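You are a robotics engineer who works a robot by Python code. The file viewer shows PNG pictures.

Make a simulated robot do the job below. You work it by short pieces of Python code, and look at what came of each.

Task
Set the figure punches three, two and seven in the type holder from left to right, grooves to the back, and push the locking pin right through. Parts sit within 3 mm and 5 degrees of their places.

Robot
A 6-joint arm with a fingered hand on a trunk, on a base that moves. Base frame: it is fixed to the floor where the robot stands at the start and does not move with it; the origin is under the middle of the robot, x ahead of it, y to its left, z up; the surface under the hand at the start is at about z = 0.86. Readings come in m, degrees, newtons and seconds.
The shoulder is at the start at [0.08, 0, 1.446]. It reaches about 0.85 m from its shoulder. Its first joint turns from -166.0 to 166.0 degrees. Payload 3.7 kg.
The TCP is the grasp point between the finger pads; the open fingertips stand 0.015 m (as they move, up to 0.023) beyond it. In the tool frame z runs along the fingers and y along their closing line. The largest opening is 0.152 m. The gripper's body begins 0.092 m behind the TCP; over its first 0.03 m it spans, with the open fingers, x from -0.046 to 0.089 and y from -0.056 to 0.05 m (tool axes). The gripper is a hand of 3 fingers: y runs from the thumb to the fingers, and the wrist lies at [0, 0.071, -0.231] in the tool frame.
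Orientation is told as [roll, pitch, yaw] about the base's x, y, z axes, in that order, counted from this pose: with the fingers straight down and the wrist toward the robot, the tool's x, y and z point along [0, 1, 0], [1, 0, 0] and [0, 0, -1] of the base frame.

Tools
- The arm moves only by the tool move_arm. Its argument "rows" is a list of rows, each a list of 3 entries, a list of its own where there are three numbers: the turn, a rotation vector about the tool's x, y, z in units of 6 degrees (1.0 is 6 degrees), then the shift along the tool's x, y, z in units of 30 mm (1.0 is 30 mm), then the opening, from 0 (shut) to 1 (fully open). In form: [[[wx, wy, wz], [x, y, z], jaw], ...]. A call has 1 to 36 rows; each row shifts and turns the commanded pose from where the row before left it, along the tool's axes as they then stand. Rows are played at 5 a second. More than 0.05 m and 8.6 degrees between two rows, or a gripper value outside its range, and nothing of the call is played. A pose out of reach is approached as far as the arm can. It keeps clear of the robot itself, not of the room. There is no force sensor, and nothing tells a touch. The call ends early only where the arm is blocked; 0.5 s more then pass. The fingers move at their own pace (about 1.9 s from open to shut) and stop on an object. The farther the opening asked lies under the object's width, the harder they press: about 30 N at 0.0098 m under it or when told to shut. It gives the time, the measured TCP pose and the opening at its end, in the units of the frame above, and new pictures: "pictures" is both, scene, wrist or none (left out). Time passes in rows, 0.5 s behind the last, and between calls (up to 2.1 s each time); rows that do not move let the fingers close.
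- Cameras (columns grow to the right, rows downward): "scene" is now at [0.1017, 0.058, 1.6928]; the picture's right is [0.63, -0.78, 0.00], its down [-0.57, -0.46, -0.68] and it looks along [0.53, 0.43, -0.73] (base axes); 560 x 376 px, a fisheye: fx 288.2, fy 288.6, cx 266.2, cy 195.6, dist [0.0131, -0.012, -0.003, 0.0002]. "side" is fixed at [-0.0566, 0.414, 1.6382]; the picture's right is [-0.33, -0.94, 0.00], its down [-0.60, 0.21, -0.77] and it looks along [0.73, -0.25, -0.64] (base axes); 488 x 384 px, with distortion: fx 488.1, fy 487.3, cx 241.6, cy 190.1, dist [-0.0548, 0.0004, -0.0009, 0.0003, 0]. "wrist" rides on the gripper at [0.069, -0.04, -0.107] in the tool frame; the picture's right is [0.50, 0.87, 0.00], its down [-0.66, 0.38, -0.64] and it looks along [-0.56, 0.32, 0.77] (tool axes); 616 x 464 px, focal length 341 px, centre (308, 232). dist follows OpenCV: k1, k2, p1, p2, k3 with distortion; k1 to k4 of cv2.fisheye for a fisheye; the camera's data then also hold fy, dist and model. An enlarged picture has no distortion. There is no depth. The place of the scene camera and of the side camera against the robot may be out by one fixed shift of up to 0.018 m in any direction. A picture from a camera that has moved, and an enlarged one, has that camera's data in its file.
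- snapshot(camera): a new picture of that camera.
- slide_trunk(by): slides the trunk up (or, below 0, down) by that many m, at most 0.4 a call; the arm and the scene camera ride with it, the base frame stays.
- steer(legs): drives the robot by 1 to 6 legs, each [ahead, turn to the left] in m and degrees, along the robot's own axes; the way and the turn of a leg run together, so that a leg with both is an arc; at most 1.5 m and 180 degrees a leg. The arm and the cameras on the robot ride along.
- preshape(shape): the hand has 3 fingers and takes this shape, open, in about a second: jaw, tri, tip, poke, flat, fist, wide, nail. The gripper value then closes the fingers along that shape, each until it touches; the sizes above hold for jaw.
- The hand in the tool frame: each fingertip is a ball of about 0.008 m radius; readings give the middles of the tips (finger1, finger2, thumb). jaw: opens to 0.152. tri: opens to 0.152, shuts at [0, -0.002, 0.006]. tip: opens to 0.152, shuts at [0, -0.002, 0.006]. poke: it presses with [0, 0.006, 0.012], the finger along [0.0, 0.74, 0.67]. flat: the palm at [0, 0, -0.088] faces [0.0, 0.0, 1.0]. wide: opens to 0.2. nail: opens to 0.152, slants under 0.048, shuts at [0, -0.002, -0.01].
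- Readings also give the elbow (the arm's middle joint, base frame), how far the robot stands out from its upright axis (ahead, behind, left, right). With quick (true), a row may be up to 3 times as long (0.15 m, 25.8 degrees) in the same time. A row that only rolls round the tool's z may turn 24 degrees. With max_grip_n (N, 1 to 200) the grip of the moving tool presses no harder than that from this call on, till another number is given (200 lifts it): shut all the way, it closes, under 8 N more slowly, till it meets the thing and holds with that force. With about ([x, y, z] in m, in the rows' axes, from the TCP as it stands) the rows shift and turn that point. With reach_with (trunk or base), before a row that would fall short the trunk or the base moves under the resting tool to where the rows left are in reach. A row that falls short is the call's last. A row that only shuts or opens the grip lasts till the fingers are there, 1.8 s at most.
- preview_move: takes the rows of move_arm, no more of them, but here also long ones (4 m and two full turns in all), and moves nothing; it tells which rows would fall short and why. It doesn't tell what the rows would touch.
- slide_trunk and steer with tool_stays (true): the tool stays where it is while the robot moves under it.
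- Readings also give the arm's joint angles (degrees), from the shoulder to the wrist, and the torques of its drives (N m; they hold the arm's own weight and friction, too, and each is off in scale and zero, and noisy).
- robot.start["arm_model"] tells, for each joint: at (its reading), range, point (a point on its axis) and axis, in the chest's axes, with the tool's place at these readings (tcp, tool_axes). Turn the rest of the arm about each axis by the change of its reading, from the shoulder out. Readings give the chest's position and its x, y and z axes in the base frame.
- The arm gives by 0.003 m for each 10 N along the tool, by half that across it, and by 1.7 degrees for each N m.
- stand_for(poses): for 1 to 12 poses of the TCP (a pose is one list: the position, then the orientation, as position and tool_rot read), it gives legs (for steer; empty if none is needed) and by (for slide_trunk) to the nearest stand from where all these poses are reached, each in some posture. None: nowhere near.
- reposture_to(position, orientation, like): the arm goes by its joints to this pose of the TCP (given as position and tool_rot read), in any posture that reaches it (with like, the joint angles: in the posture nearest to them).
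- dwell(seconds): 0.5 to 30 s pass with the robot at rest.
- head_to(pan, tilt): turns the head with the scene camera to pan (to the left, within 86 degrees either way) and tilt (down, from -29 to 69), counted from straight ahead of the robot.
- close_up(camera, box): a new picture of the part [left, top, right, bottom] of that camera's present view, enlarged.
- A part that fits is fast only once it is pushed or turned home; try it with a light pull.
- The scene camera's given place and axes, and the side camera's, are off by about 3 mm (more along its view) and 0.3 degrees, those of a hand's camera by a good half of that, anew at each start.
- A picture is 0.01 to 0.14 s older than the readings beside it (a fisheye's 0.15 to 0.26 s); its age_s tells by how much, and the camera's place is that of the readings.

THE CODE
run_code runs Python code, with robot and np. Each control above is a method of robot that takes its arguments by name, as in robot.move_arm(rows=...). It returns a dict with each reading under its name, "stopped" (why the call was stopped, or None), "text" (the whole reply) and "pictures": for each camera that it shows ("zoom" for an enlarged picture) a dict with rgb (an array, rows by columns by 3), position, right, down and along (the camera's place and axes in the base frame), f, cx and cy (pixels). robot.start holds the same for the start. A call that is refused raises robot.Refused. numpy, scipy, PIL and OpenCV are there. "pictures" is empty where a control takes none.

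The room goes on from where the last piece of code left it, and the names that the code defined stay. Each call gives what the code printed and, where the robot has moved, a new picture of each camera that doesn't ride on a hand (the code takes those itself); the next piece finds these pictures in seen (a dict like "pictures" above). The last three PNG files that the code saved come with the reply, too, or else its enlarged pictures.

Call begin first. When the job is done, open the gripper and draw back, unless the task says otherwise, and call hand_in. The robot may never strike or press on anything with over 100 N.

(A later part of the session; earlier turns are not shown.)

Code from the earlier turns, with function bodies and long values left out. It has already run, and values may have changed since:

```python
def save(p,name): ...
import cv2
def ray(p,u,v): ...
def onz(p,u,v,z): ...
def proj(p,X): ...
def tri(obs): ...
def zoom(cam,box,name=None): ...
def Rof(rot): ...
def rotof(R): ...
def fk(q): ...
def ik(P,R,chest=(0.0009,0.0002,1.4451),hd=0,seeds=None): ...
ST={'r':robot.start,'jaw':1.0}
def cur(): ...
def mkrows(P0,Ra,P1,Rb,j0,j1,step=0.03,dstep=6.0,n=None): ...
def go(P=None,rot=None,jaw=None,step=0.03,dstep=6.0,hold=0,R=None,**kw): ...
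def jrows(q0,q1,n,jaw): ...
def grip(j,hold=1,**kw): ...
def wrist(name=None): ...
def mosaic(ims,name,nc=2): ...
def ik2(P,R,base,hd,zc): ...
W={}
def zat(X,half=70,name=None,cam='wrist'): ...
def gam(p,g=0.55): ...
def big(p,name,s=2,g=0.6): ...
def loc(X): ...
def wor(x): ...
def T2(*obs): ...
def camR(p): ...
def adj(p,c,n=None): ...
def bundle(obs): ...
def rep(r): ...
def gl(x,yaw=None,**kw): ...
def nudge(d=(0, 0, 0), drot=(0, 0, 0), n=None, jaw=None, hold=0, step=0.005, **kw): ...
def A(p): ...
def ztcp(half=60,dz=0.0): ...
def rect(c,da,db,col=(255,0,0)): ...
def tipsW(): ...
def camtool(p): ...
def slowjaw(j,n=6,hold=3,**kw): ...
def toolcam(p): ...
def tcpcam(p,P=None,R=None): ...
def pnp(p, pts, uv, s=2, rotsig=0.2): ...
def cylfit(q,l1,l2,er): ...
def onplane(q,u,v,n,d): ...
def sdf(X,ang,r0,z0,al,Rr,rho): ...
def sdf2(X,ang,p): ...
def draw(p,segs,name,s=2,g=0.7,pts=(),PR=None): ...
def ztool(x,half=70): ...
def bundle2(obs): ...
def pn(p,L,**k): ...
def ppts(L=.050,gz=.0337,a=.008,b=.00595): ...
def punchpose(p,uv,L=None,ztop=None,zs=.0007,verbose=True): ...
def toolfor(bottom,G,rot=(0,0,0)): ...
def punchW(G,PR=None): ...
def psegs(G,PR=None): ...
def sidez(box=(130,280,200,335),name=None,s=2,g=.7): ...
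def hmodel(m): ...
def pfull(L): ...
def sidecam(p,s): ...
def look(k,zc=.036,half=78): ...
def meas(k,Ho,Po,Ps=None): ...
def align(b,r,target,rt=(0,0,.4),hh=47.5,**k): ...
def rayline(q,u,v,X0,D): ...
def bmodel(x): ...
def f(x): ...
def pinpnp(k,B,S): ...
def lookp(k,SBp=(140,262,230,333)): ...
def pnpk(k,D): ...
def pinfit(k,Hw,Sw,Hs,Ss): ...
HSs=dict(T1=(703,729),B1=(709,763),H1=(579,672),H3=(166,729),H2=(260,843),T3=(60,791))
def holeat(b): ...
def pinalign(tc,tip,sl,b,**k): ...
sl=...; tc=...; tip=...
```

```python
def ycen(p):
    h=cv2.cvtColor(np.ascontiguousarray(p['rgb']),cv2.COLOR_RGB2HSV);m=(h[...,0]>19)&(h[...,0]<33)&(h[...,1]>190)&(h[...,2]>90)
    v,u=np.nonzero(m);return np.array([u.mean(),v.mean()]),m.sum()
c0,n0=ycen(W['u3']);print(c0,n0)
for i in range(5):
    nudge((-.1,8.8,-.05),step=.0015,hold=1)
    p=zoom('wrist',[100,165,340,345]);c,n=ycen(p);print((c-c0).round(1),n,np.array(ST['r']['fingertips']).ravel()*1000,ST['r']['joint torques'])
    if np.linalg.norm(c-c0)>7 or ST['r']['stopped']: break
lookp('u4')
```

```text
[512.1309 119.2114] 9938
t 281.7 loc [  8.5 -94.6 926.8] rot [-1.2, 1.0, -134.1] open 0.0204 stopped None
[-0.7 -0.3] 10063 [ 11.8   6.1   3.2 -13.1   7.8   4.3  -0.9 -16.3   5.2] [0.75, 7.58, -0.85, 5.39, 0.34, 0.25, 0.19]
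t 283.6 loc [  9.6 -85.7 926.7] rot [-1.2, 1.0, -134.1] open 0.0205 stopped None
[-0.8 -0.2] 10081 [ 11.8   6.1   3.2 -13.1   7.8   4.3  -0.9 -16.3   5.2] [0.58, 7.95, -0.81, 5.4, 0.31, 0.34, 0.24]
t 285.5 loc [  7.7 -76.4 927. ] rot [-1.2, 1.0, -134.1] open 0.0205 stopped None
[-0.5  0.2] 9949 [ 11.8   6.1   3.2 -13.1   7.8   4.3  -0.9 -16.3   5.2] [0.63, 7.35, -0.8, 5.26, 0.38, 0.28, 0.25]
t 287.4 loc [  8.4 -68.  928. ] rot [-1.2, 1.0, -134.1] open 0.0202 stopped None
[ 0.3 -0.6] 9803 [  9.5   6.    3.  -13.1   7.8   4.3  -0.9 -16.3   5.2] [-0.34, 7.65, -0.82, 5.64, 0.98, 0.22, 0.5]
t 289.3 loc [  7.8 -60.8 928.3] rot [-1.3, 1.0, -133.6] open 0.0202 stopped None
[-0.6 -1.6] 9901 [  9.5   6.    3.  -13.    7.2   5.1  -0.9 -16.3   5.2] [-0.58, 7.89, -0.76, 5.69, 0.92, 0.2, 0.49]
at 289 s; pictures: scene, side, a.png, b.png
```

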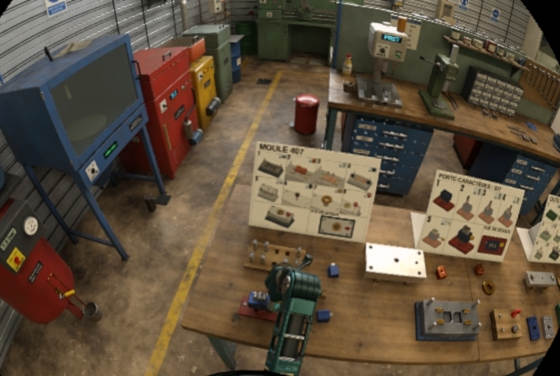

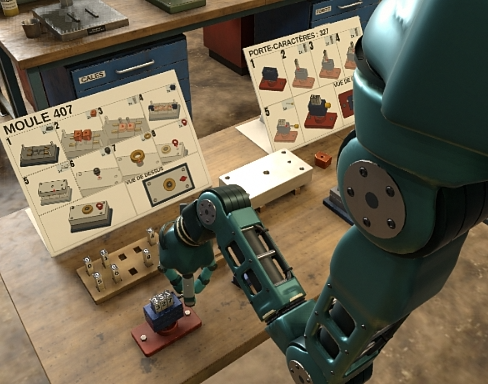

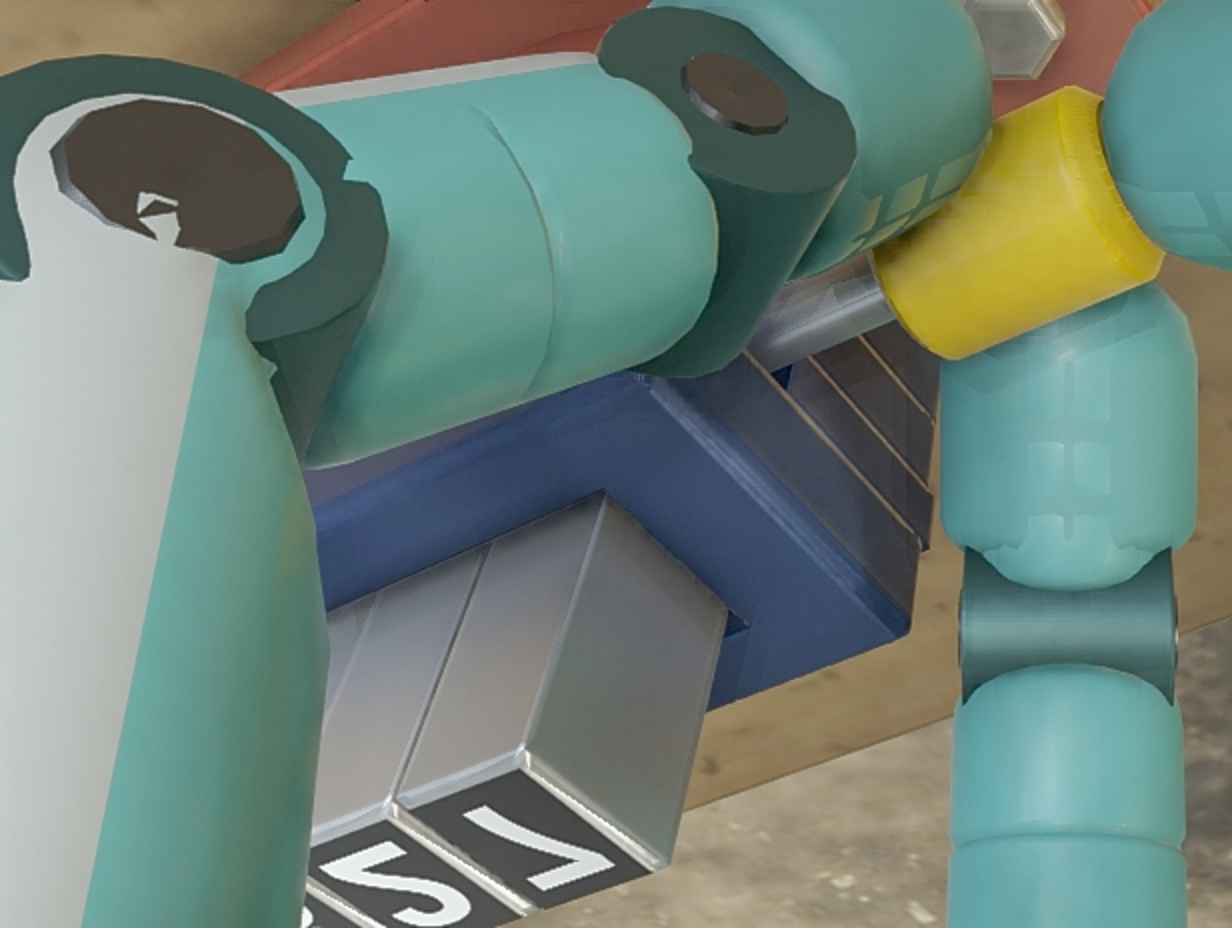

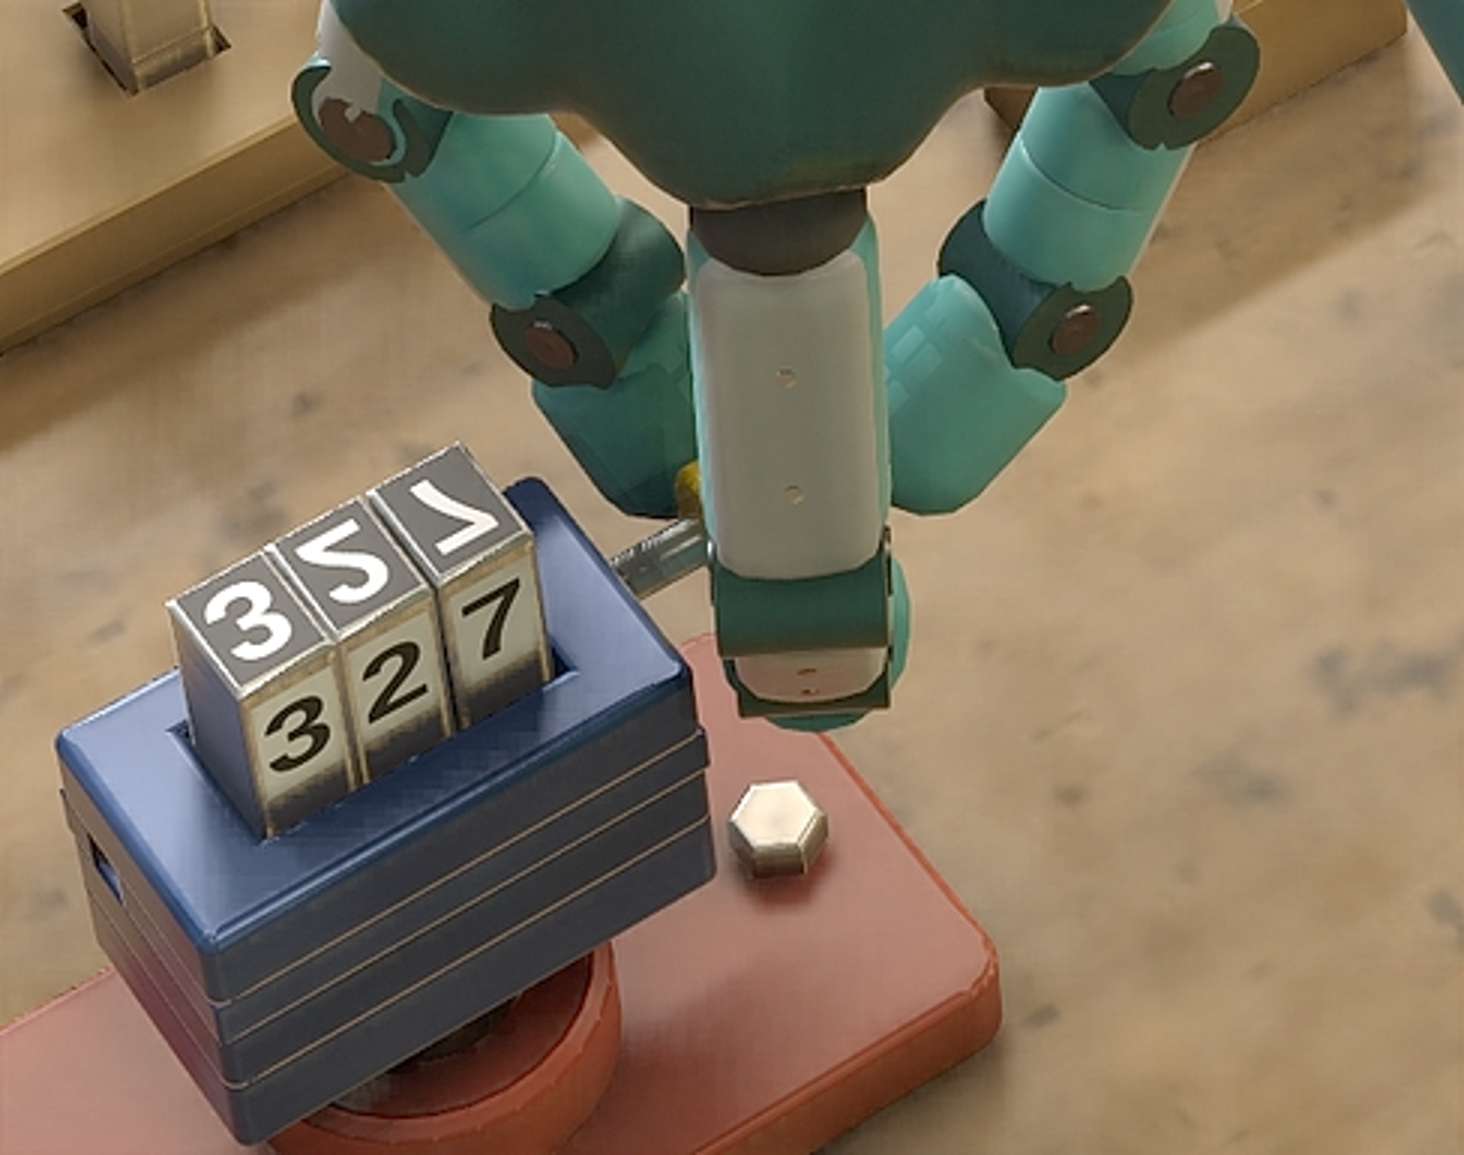

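```python
slowjaw(0.12,n=2,hold=1); slowjaw(0.2,n=10,hold=4)
nudge((0,-3,0),n=2); nudge((0,-3,30),step=.005,hold=1)
gl([.009,-.06,.99],step=.008); slowjaw(0.65,n=4,hold=6)
print(np.array(ST['r']['fingertips'])*1000)
gl([.009,-.026,.99],step=.01,hold=1)
gl([.009,-.026,.950],step=.006,hold=2)
W['v1']=wrist();W['v1']['PR']=cur();draw(W['v1'],[],'a.png',g=.7)
sidez((120,245,240,340),'b.png',s=2)
```

```text
t 290.4 loc [  7.9 -60.3 928.6] rot [-1.3, 1.0, -133.6] open 0.0198 stopped None
tips r [12.9 15.1 16.9] z [3.9 5.2 4.9]
t 293.3 loc [  7.6 -58.3 929.6] rot [-1.3, 1.0, -133.6] open 0.0284 stopped None
tips r [23.3 23.6 23.1] z [5.2 5.8 6.3]
t 294.0 loc [  7.5 -62.5 928.3] rot [-1.3, 1.0, -133.5] open 0.0284 stopped None
t 295.7 loc [  7.6 -64.8 959.3] rot [-1.3, 1.0, -133.6] open 0.0284 stopped None
t 296.9 loc [  7.8 -60.9 988.7] rot [0.1, 0.3, -133.7] open 0.0284 stopped None
t 300.6 loc [  7.7 -60.9 988.3] rot [0.0, 0.2, -133.7] open 0.0994 stopped None
tips r [57.6 57.4 56.2] z [7.3 5.9 6. ]
[[ 49.8  29.    7.3]
 [-49.9  28.3   5.9]
 [  0.  -56.2   6. ]]
t 301.8 loc [  7.6 -25.3 990.6] rot [0.3, -0.5, -133.2] open 0.0994 stopped None
t 303.7 loc [ 11.6 -26.2 950.1] rot [0.0, 0.1, -133.2] open 0.0994 stopped None
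at 304 s; pictures: scene, side, a.png, b.png
```

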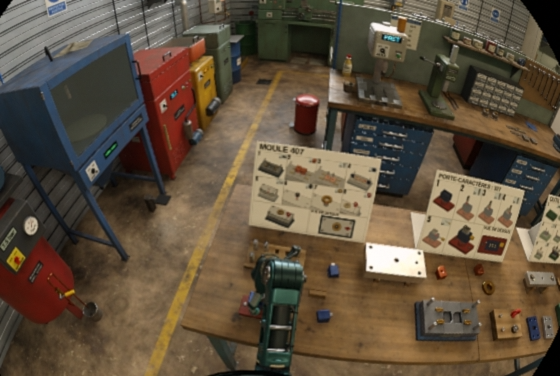

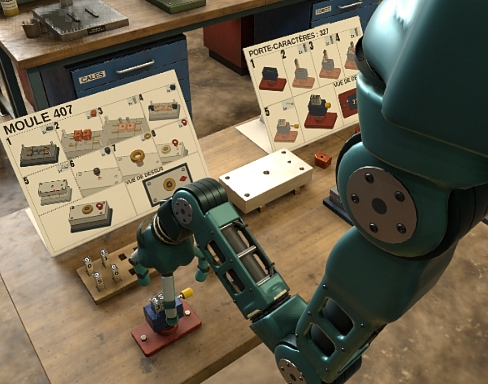

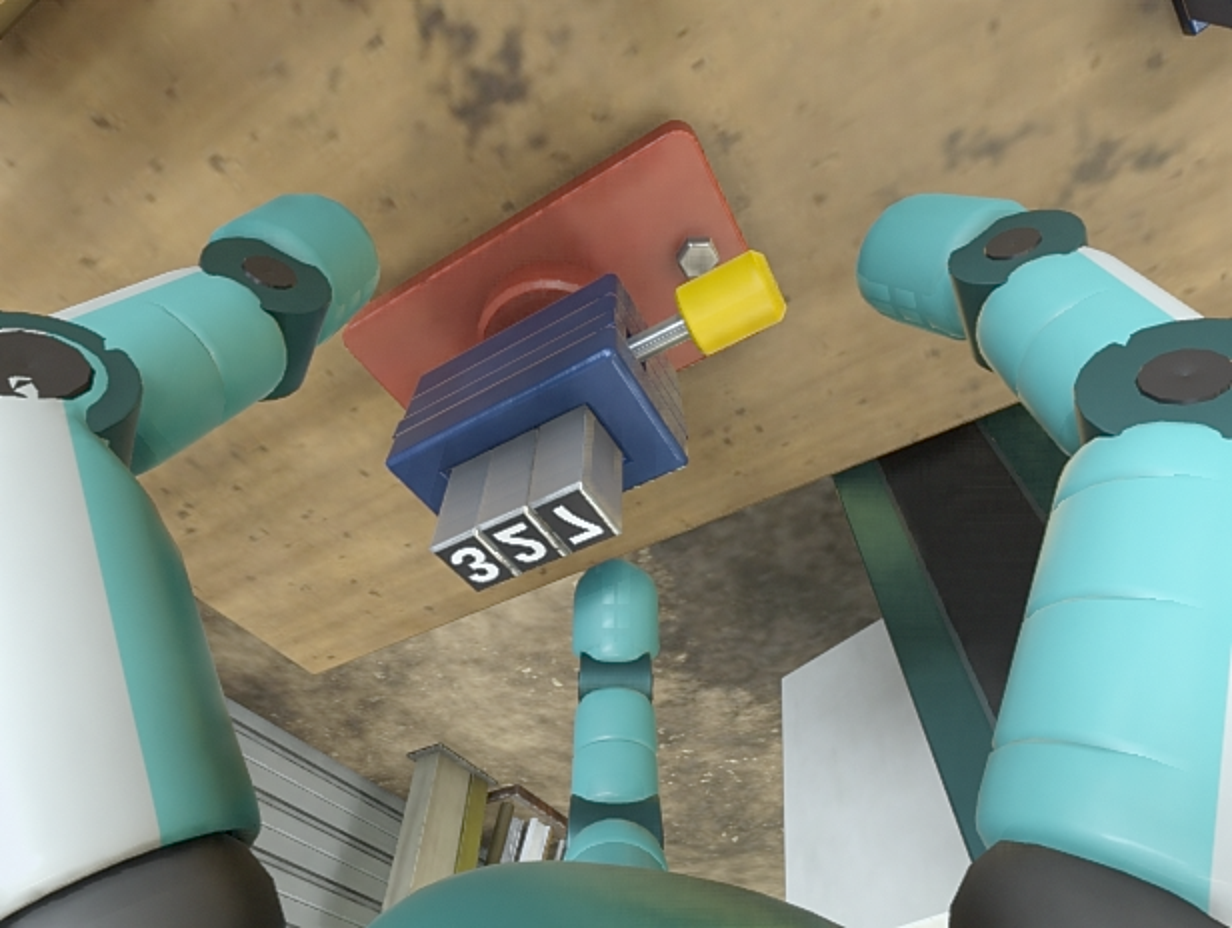

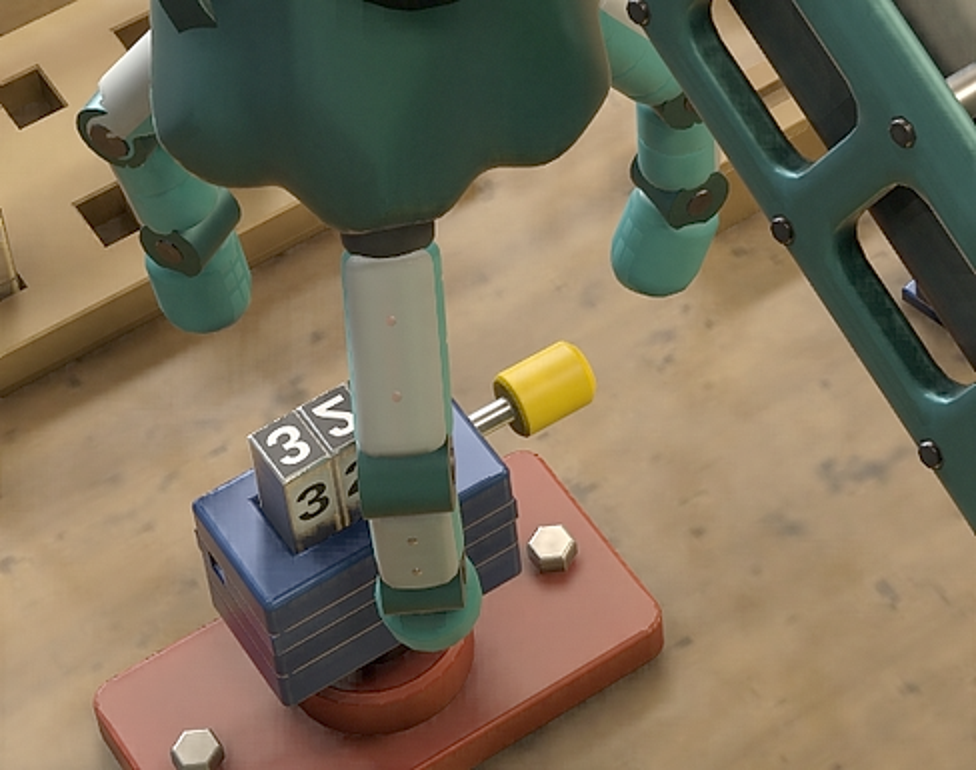

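```python
nudge((-1.5,0,-20),step=.004,hold=1)
def lookv(k):
    p=zoom('wrist',[250,110,490,290]);p['PR']=cur();W[k]=p;draw(p,[],'a.png',g=.7)
    W[k+'s']=sidez((128,270,214,338),'b.png',s=2)
p=zoom('wrist',[250,110,490,290]);draw(p,[],'c.png',s=1)
for i in range(3):
    nudge((0,7,0),step=.0015,hold=1);print(np.array(ST['r']['fingertips'][0])*1000,ST['r']['joint torques'])
lookv('v2')
```

```text
t 305.3 loc [ 10.9 -26.5 929.4] rot [0.0, 0.1, -133.3] open 0.0994 stopped None
t 306.6 loc [ 11.7 -19.6 931.5] rot [0.0, 0.3, -133.2] open 0.0994 stopped None
[49.8 29.   7.3] [0.49, 8.29, -0.82, 5.24, 0.17, 0.4, 0.23]
t 307.9 loc [  9.5 -12.4 929.2] rot [0.0, 0.3, -133.2] open 0.0995 stopped None
[49.8 29.   7.3] [0.22, 8.02, -0.9, 5.07, 0.14, 0.47, 0.24]
t 309.3 loc [  9.6  -6.4 929.7] rot [-0.1, 0.2, -133.3] open 0.0995 stopped None
[49.8 29.   7.3] [0.0, 7.61, -1.17, 5.4, 0.11, 0.45, 0.25]
at 309 s; pictures: scene, side, c.png, a.png, b.png
```

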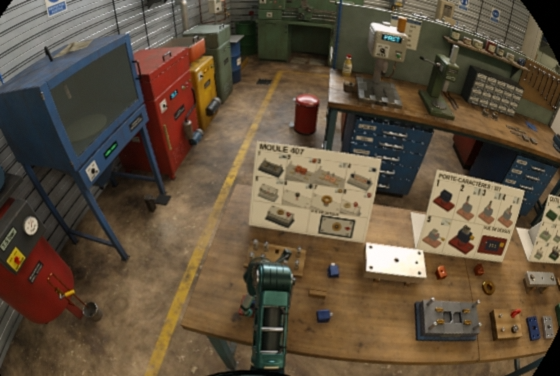

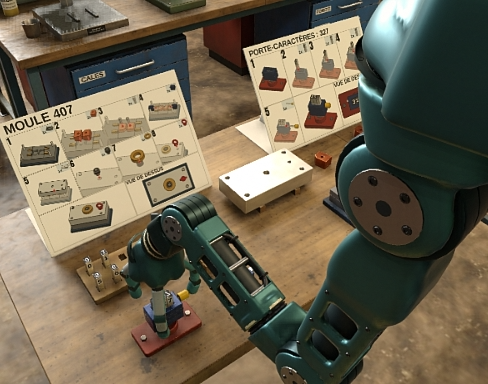

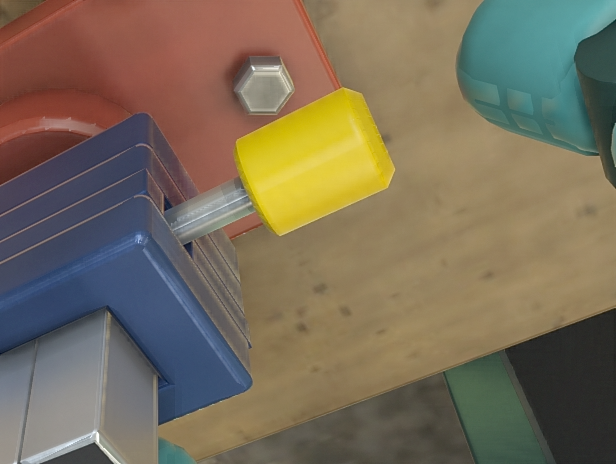

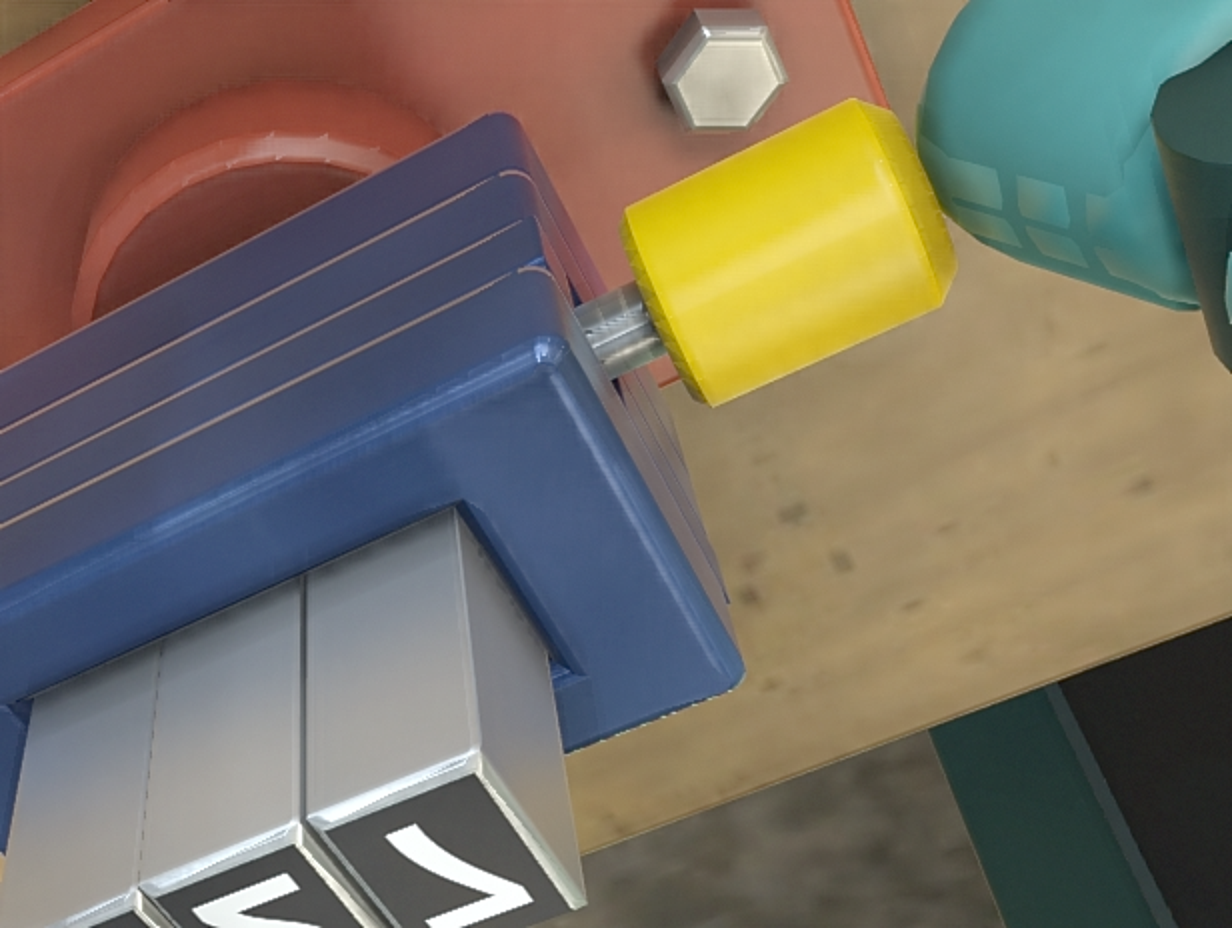

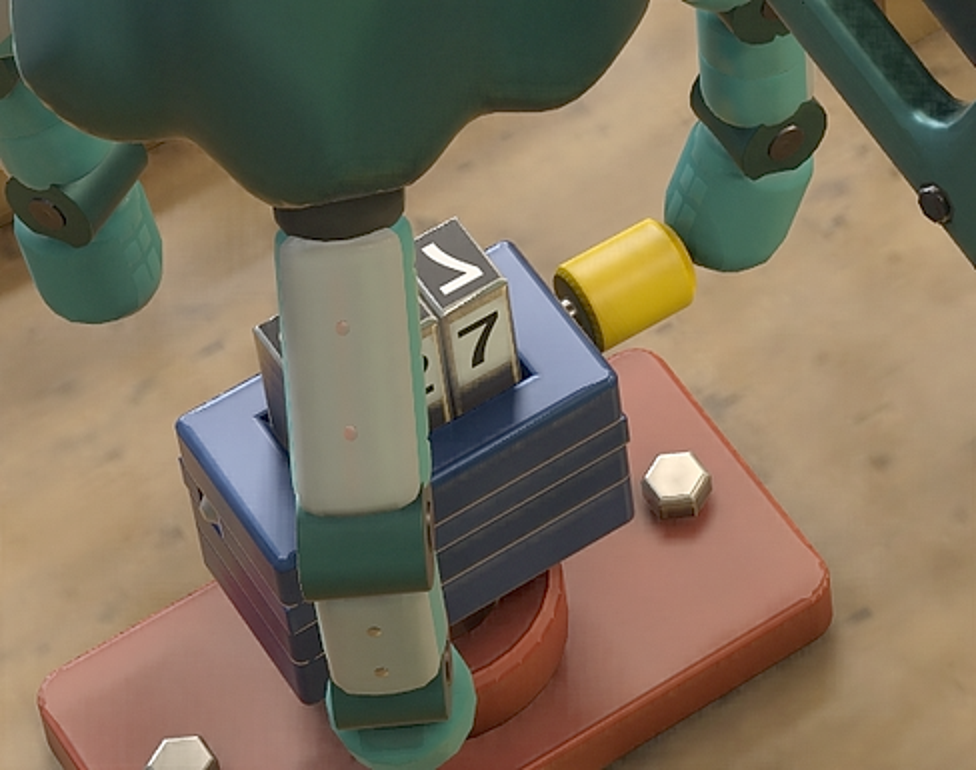

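```python
for dd in (4.5,1.5,1.5):
    nudge((0,dd,0),step=.001,hold=2);print(np.array(ST['r']['fingertips'][0])*1000,ST['r']['joint torques'])
lookv('v3')
```

```text
t 310.8 loc [ 10.9   0.6 928.8] rot [-0.1, 0.2, -133.3] open 0.0992 stopped None
[49.8 29.   7.3] [0.47, 8.07, -0.84, 5.38, 0.2, 0.42, 0.22]
t 312.0 loc [ 12.1   0.5 930.8] rot [-0.1, 0.2, -133.3] open 0.1 stopped None
[49.5 28.7  6. ] [-0.05, 8.03, -0.84, 5.19, 0.27, 0.43, 0.25]
t 313.1 loc [ 10.2   1.4 929.6] rot [0.0, 0.2, -133.2] open 0.1007 stopped None
[51.3 29.4  6.1] [-0.29, 8.26, -0.96, 5.41, 0.34, 0.3, 0.35]
at 313 s; pictures: scene, side, a.png, b.png
```

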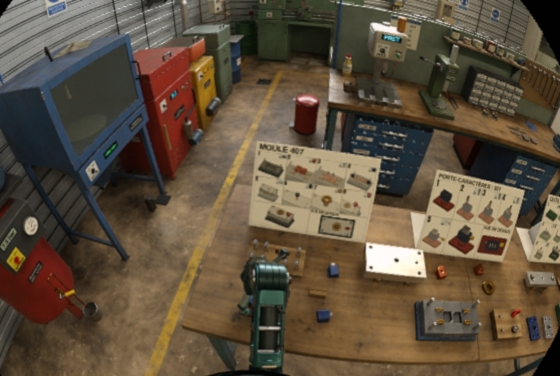

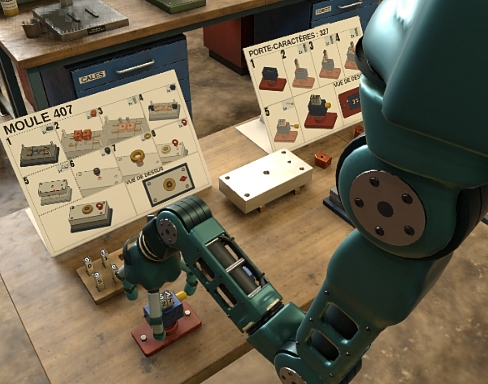

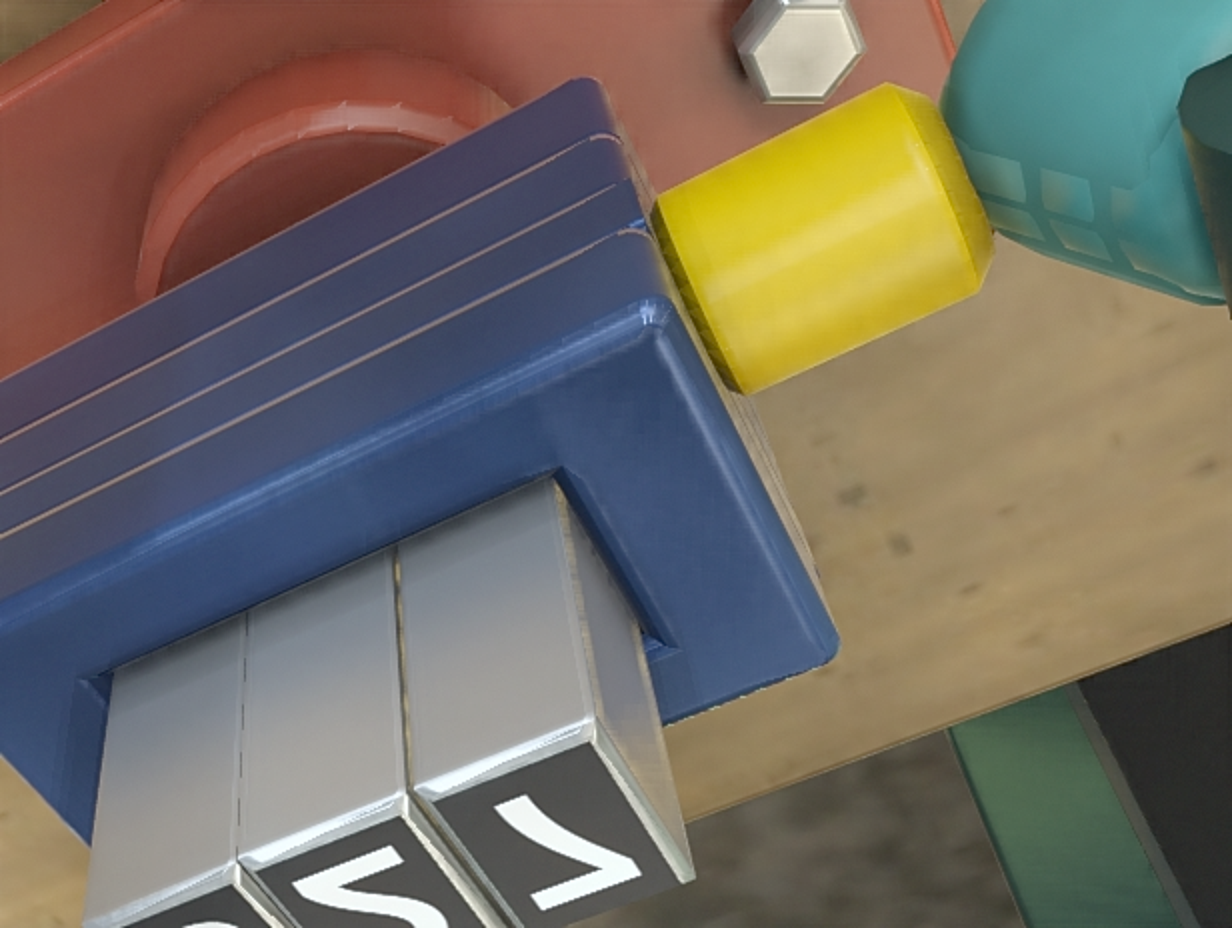

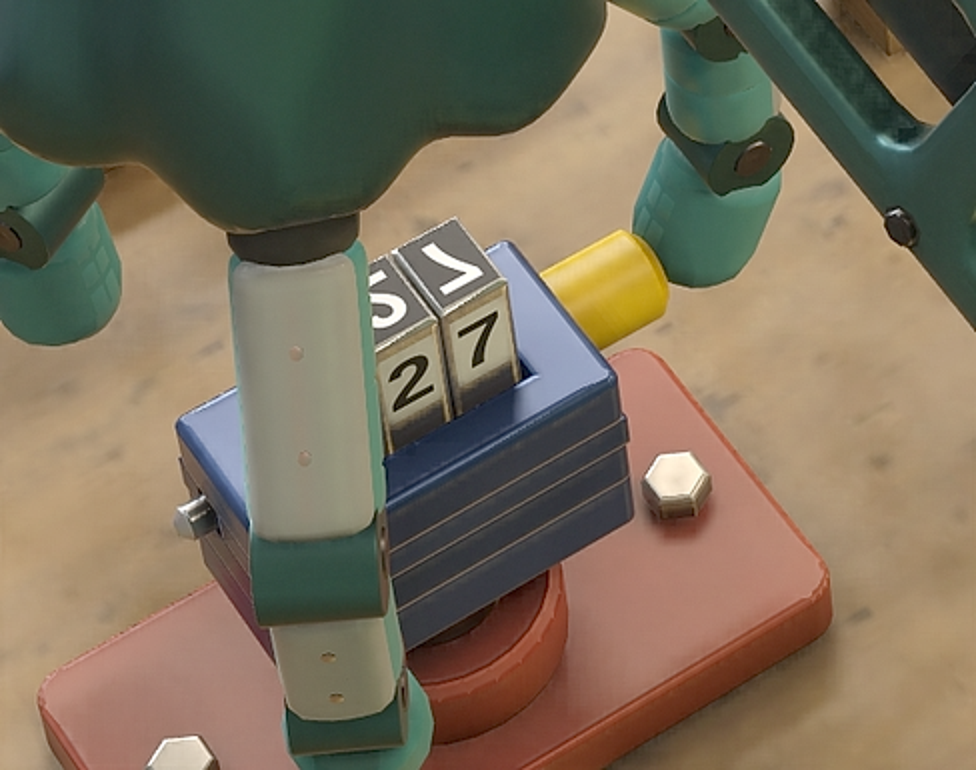

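```python
nudge((0,-10,0),step=.003,hold=1)
nudge((0,0,60),step=.008)
gl([.005,.005,.99],jaw=1.0,step=.01,hold=3)
p=zat(wor([.004,-.006,.935]),75);p['PR']=cur();W['z1']=p;draw(p,[],'a.png',g=.7)
gl([.0,-.13,1.05],step=.02,hold=1)
rep(robot.dwell(seconds=2))
sidez((128,272,214,340),'b.png',s=2)
sidez((60,200,280,375),'c.png',s=2,g=.9)
```

```text
t 314.2 loc [  9.9  -8.1 930.8] rot [0.0, 0.2, -133.3] open 0.0995 stopped None
t 316.1 loc [  9.8  -7.5 989.7] rot [-0.1, 0.3, -133.1] open 0.0995 stopped None
t 317.3 loc [  6.7   4.7 990. ] rot [0.0, 0.2, -133.2] open 0.1508 stopped None
t 319.4 loc [   0.3 -129.8 1051.5] rot [-0.4, -0.2, -133.2] open 0.1507 stopped None
t 321.4 loc [   0.3 -129.5 1051.2] rot [-0.2, -0.2, -133.3] open 0.1507 stopped None
at 321 s; pictures: scene, side, a.png, b.png, c.png
```

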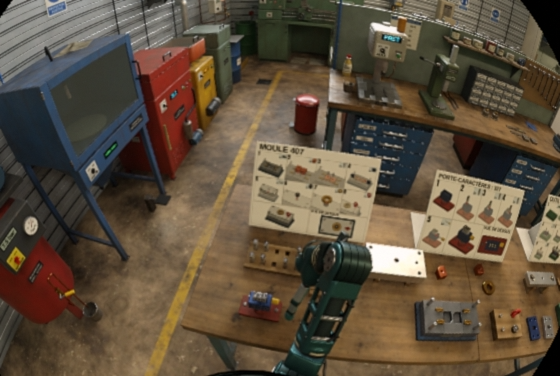

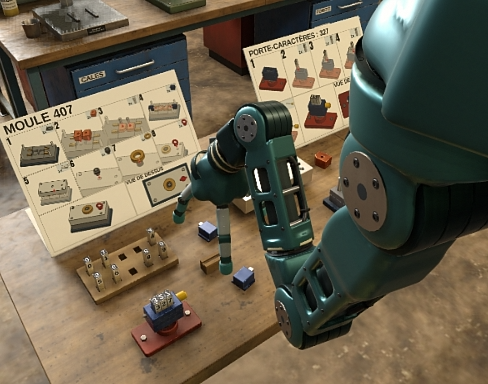

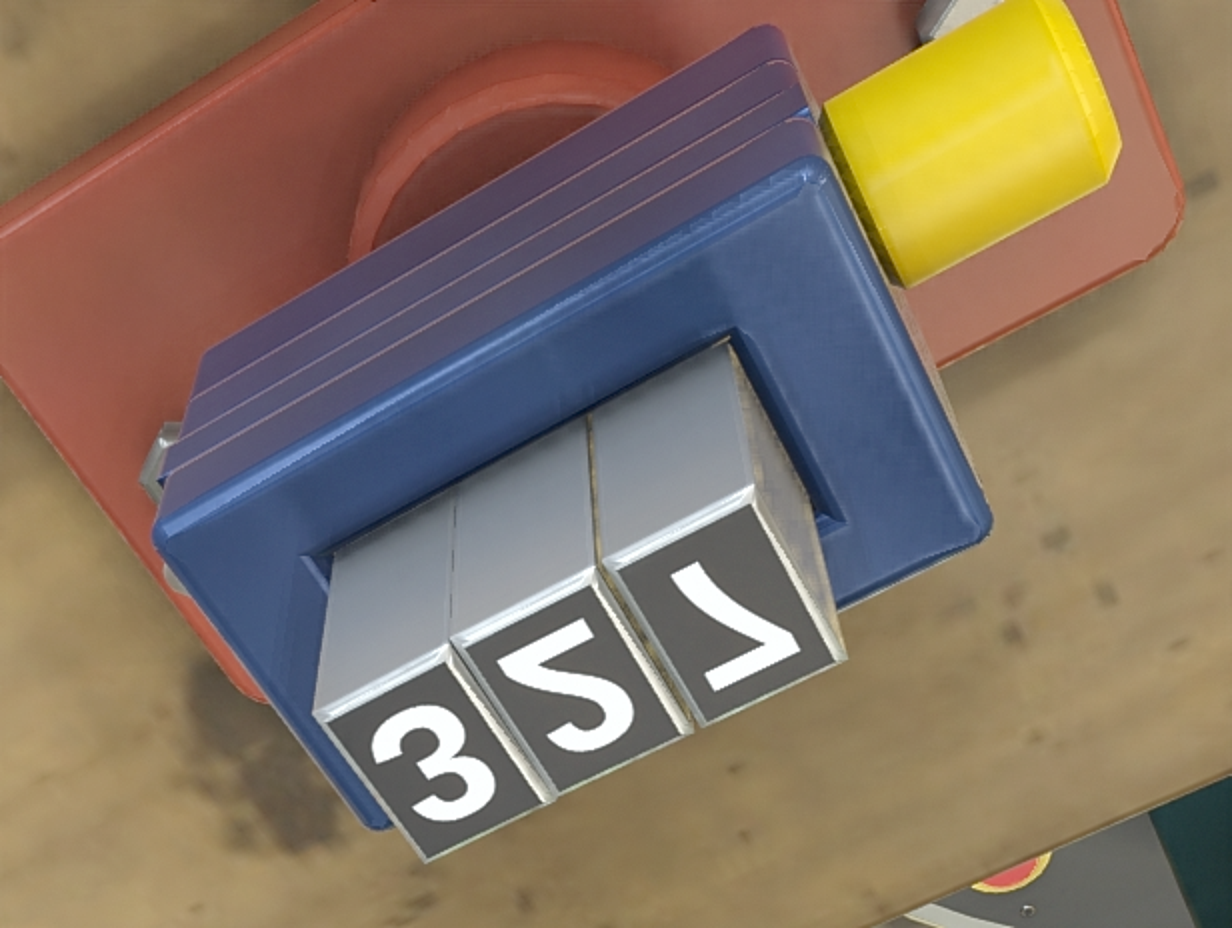

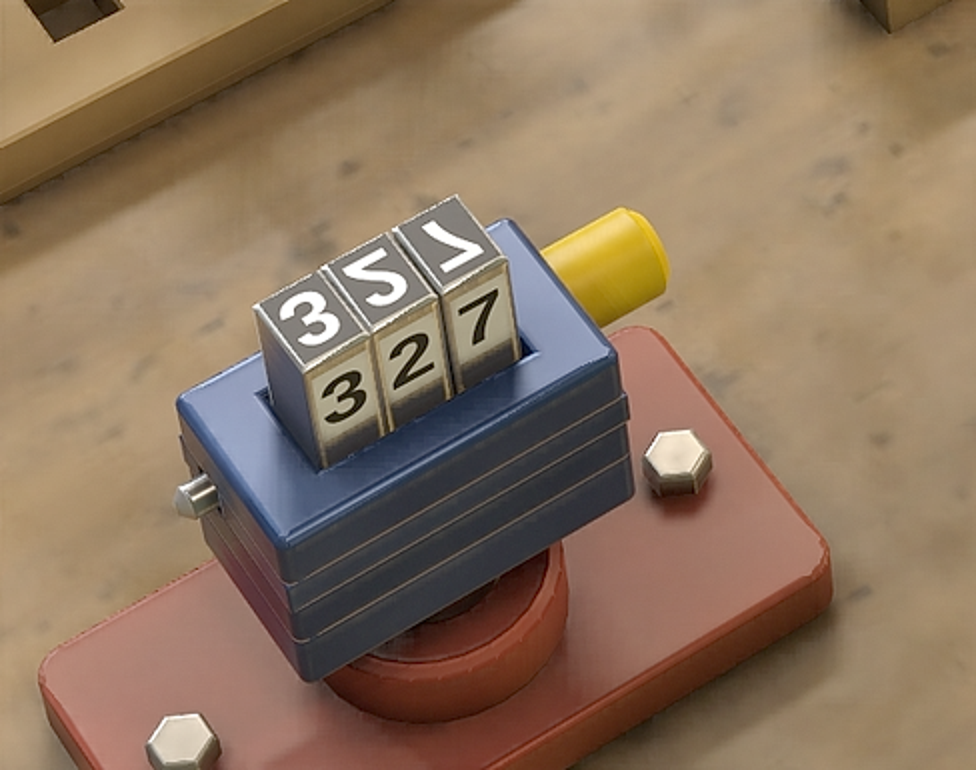

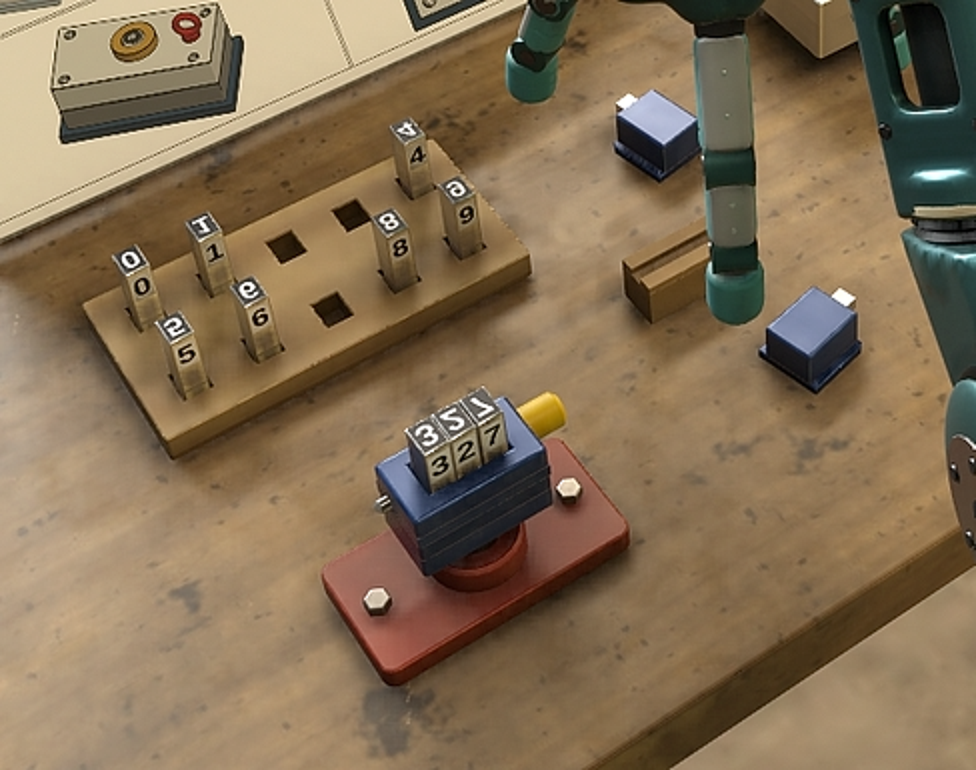

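Request:
hand_in()

```text
Handed in.
```

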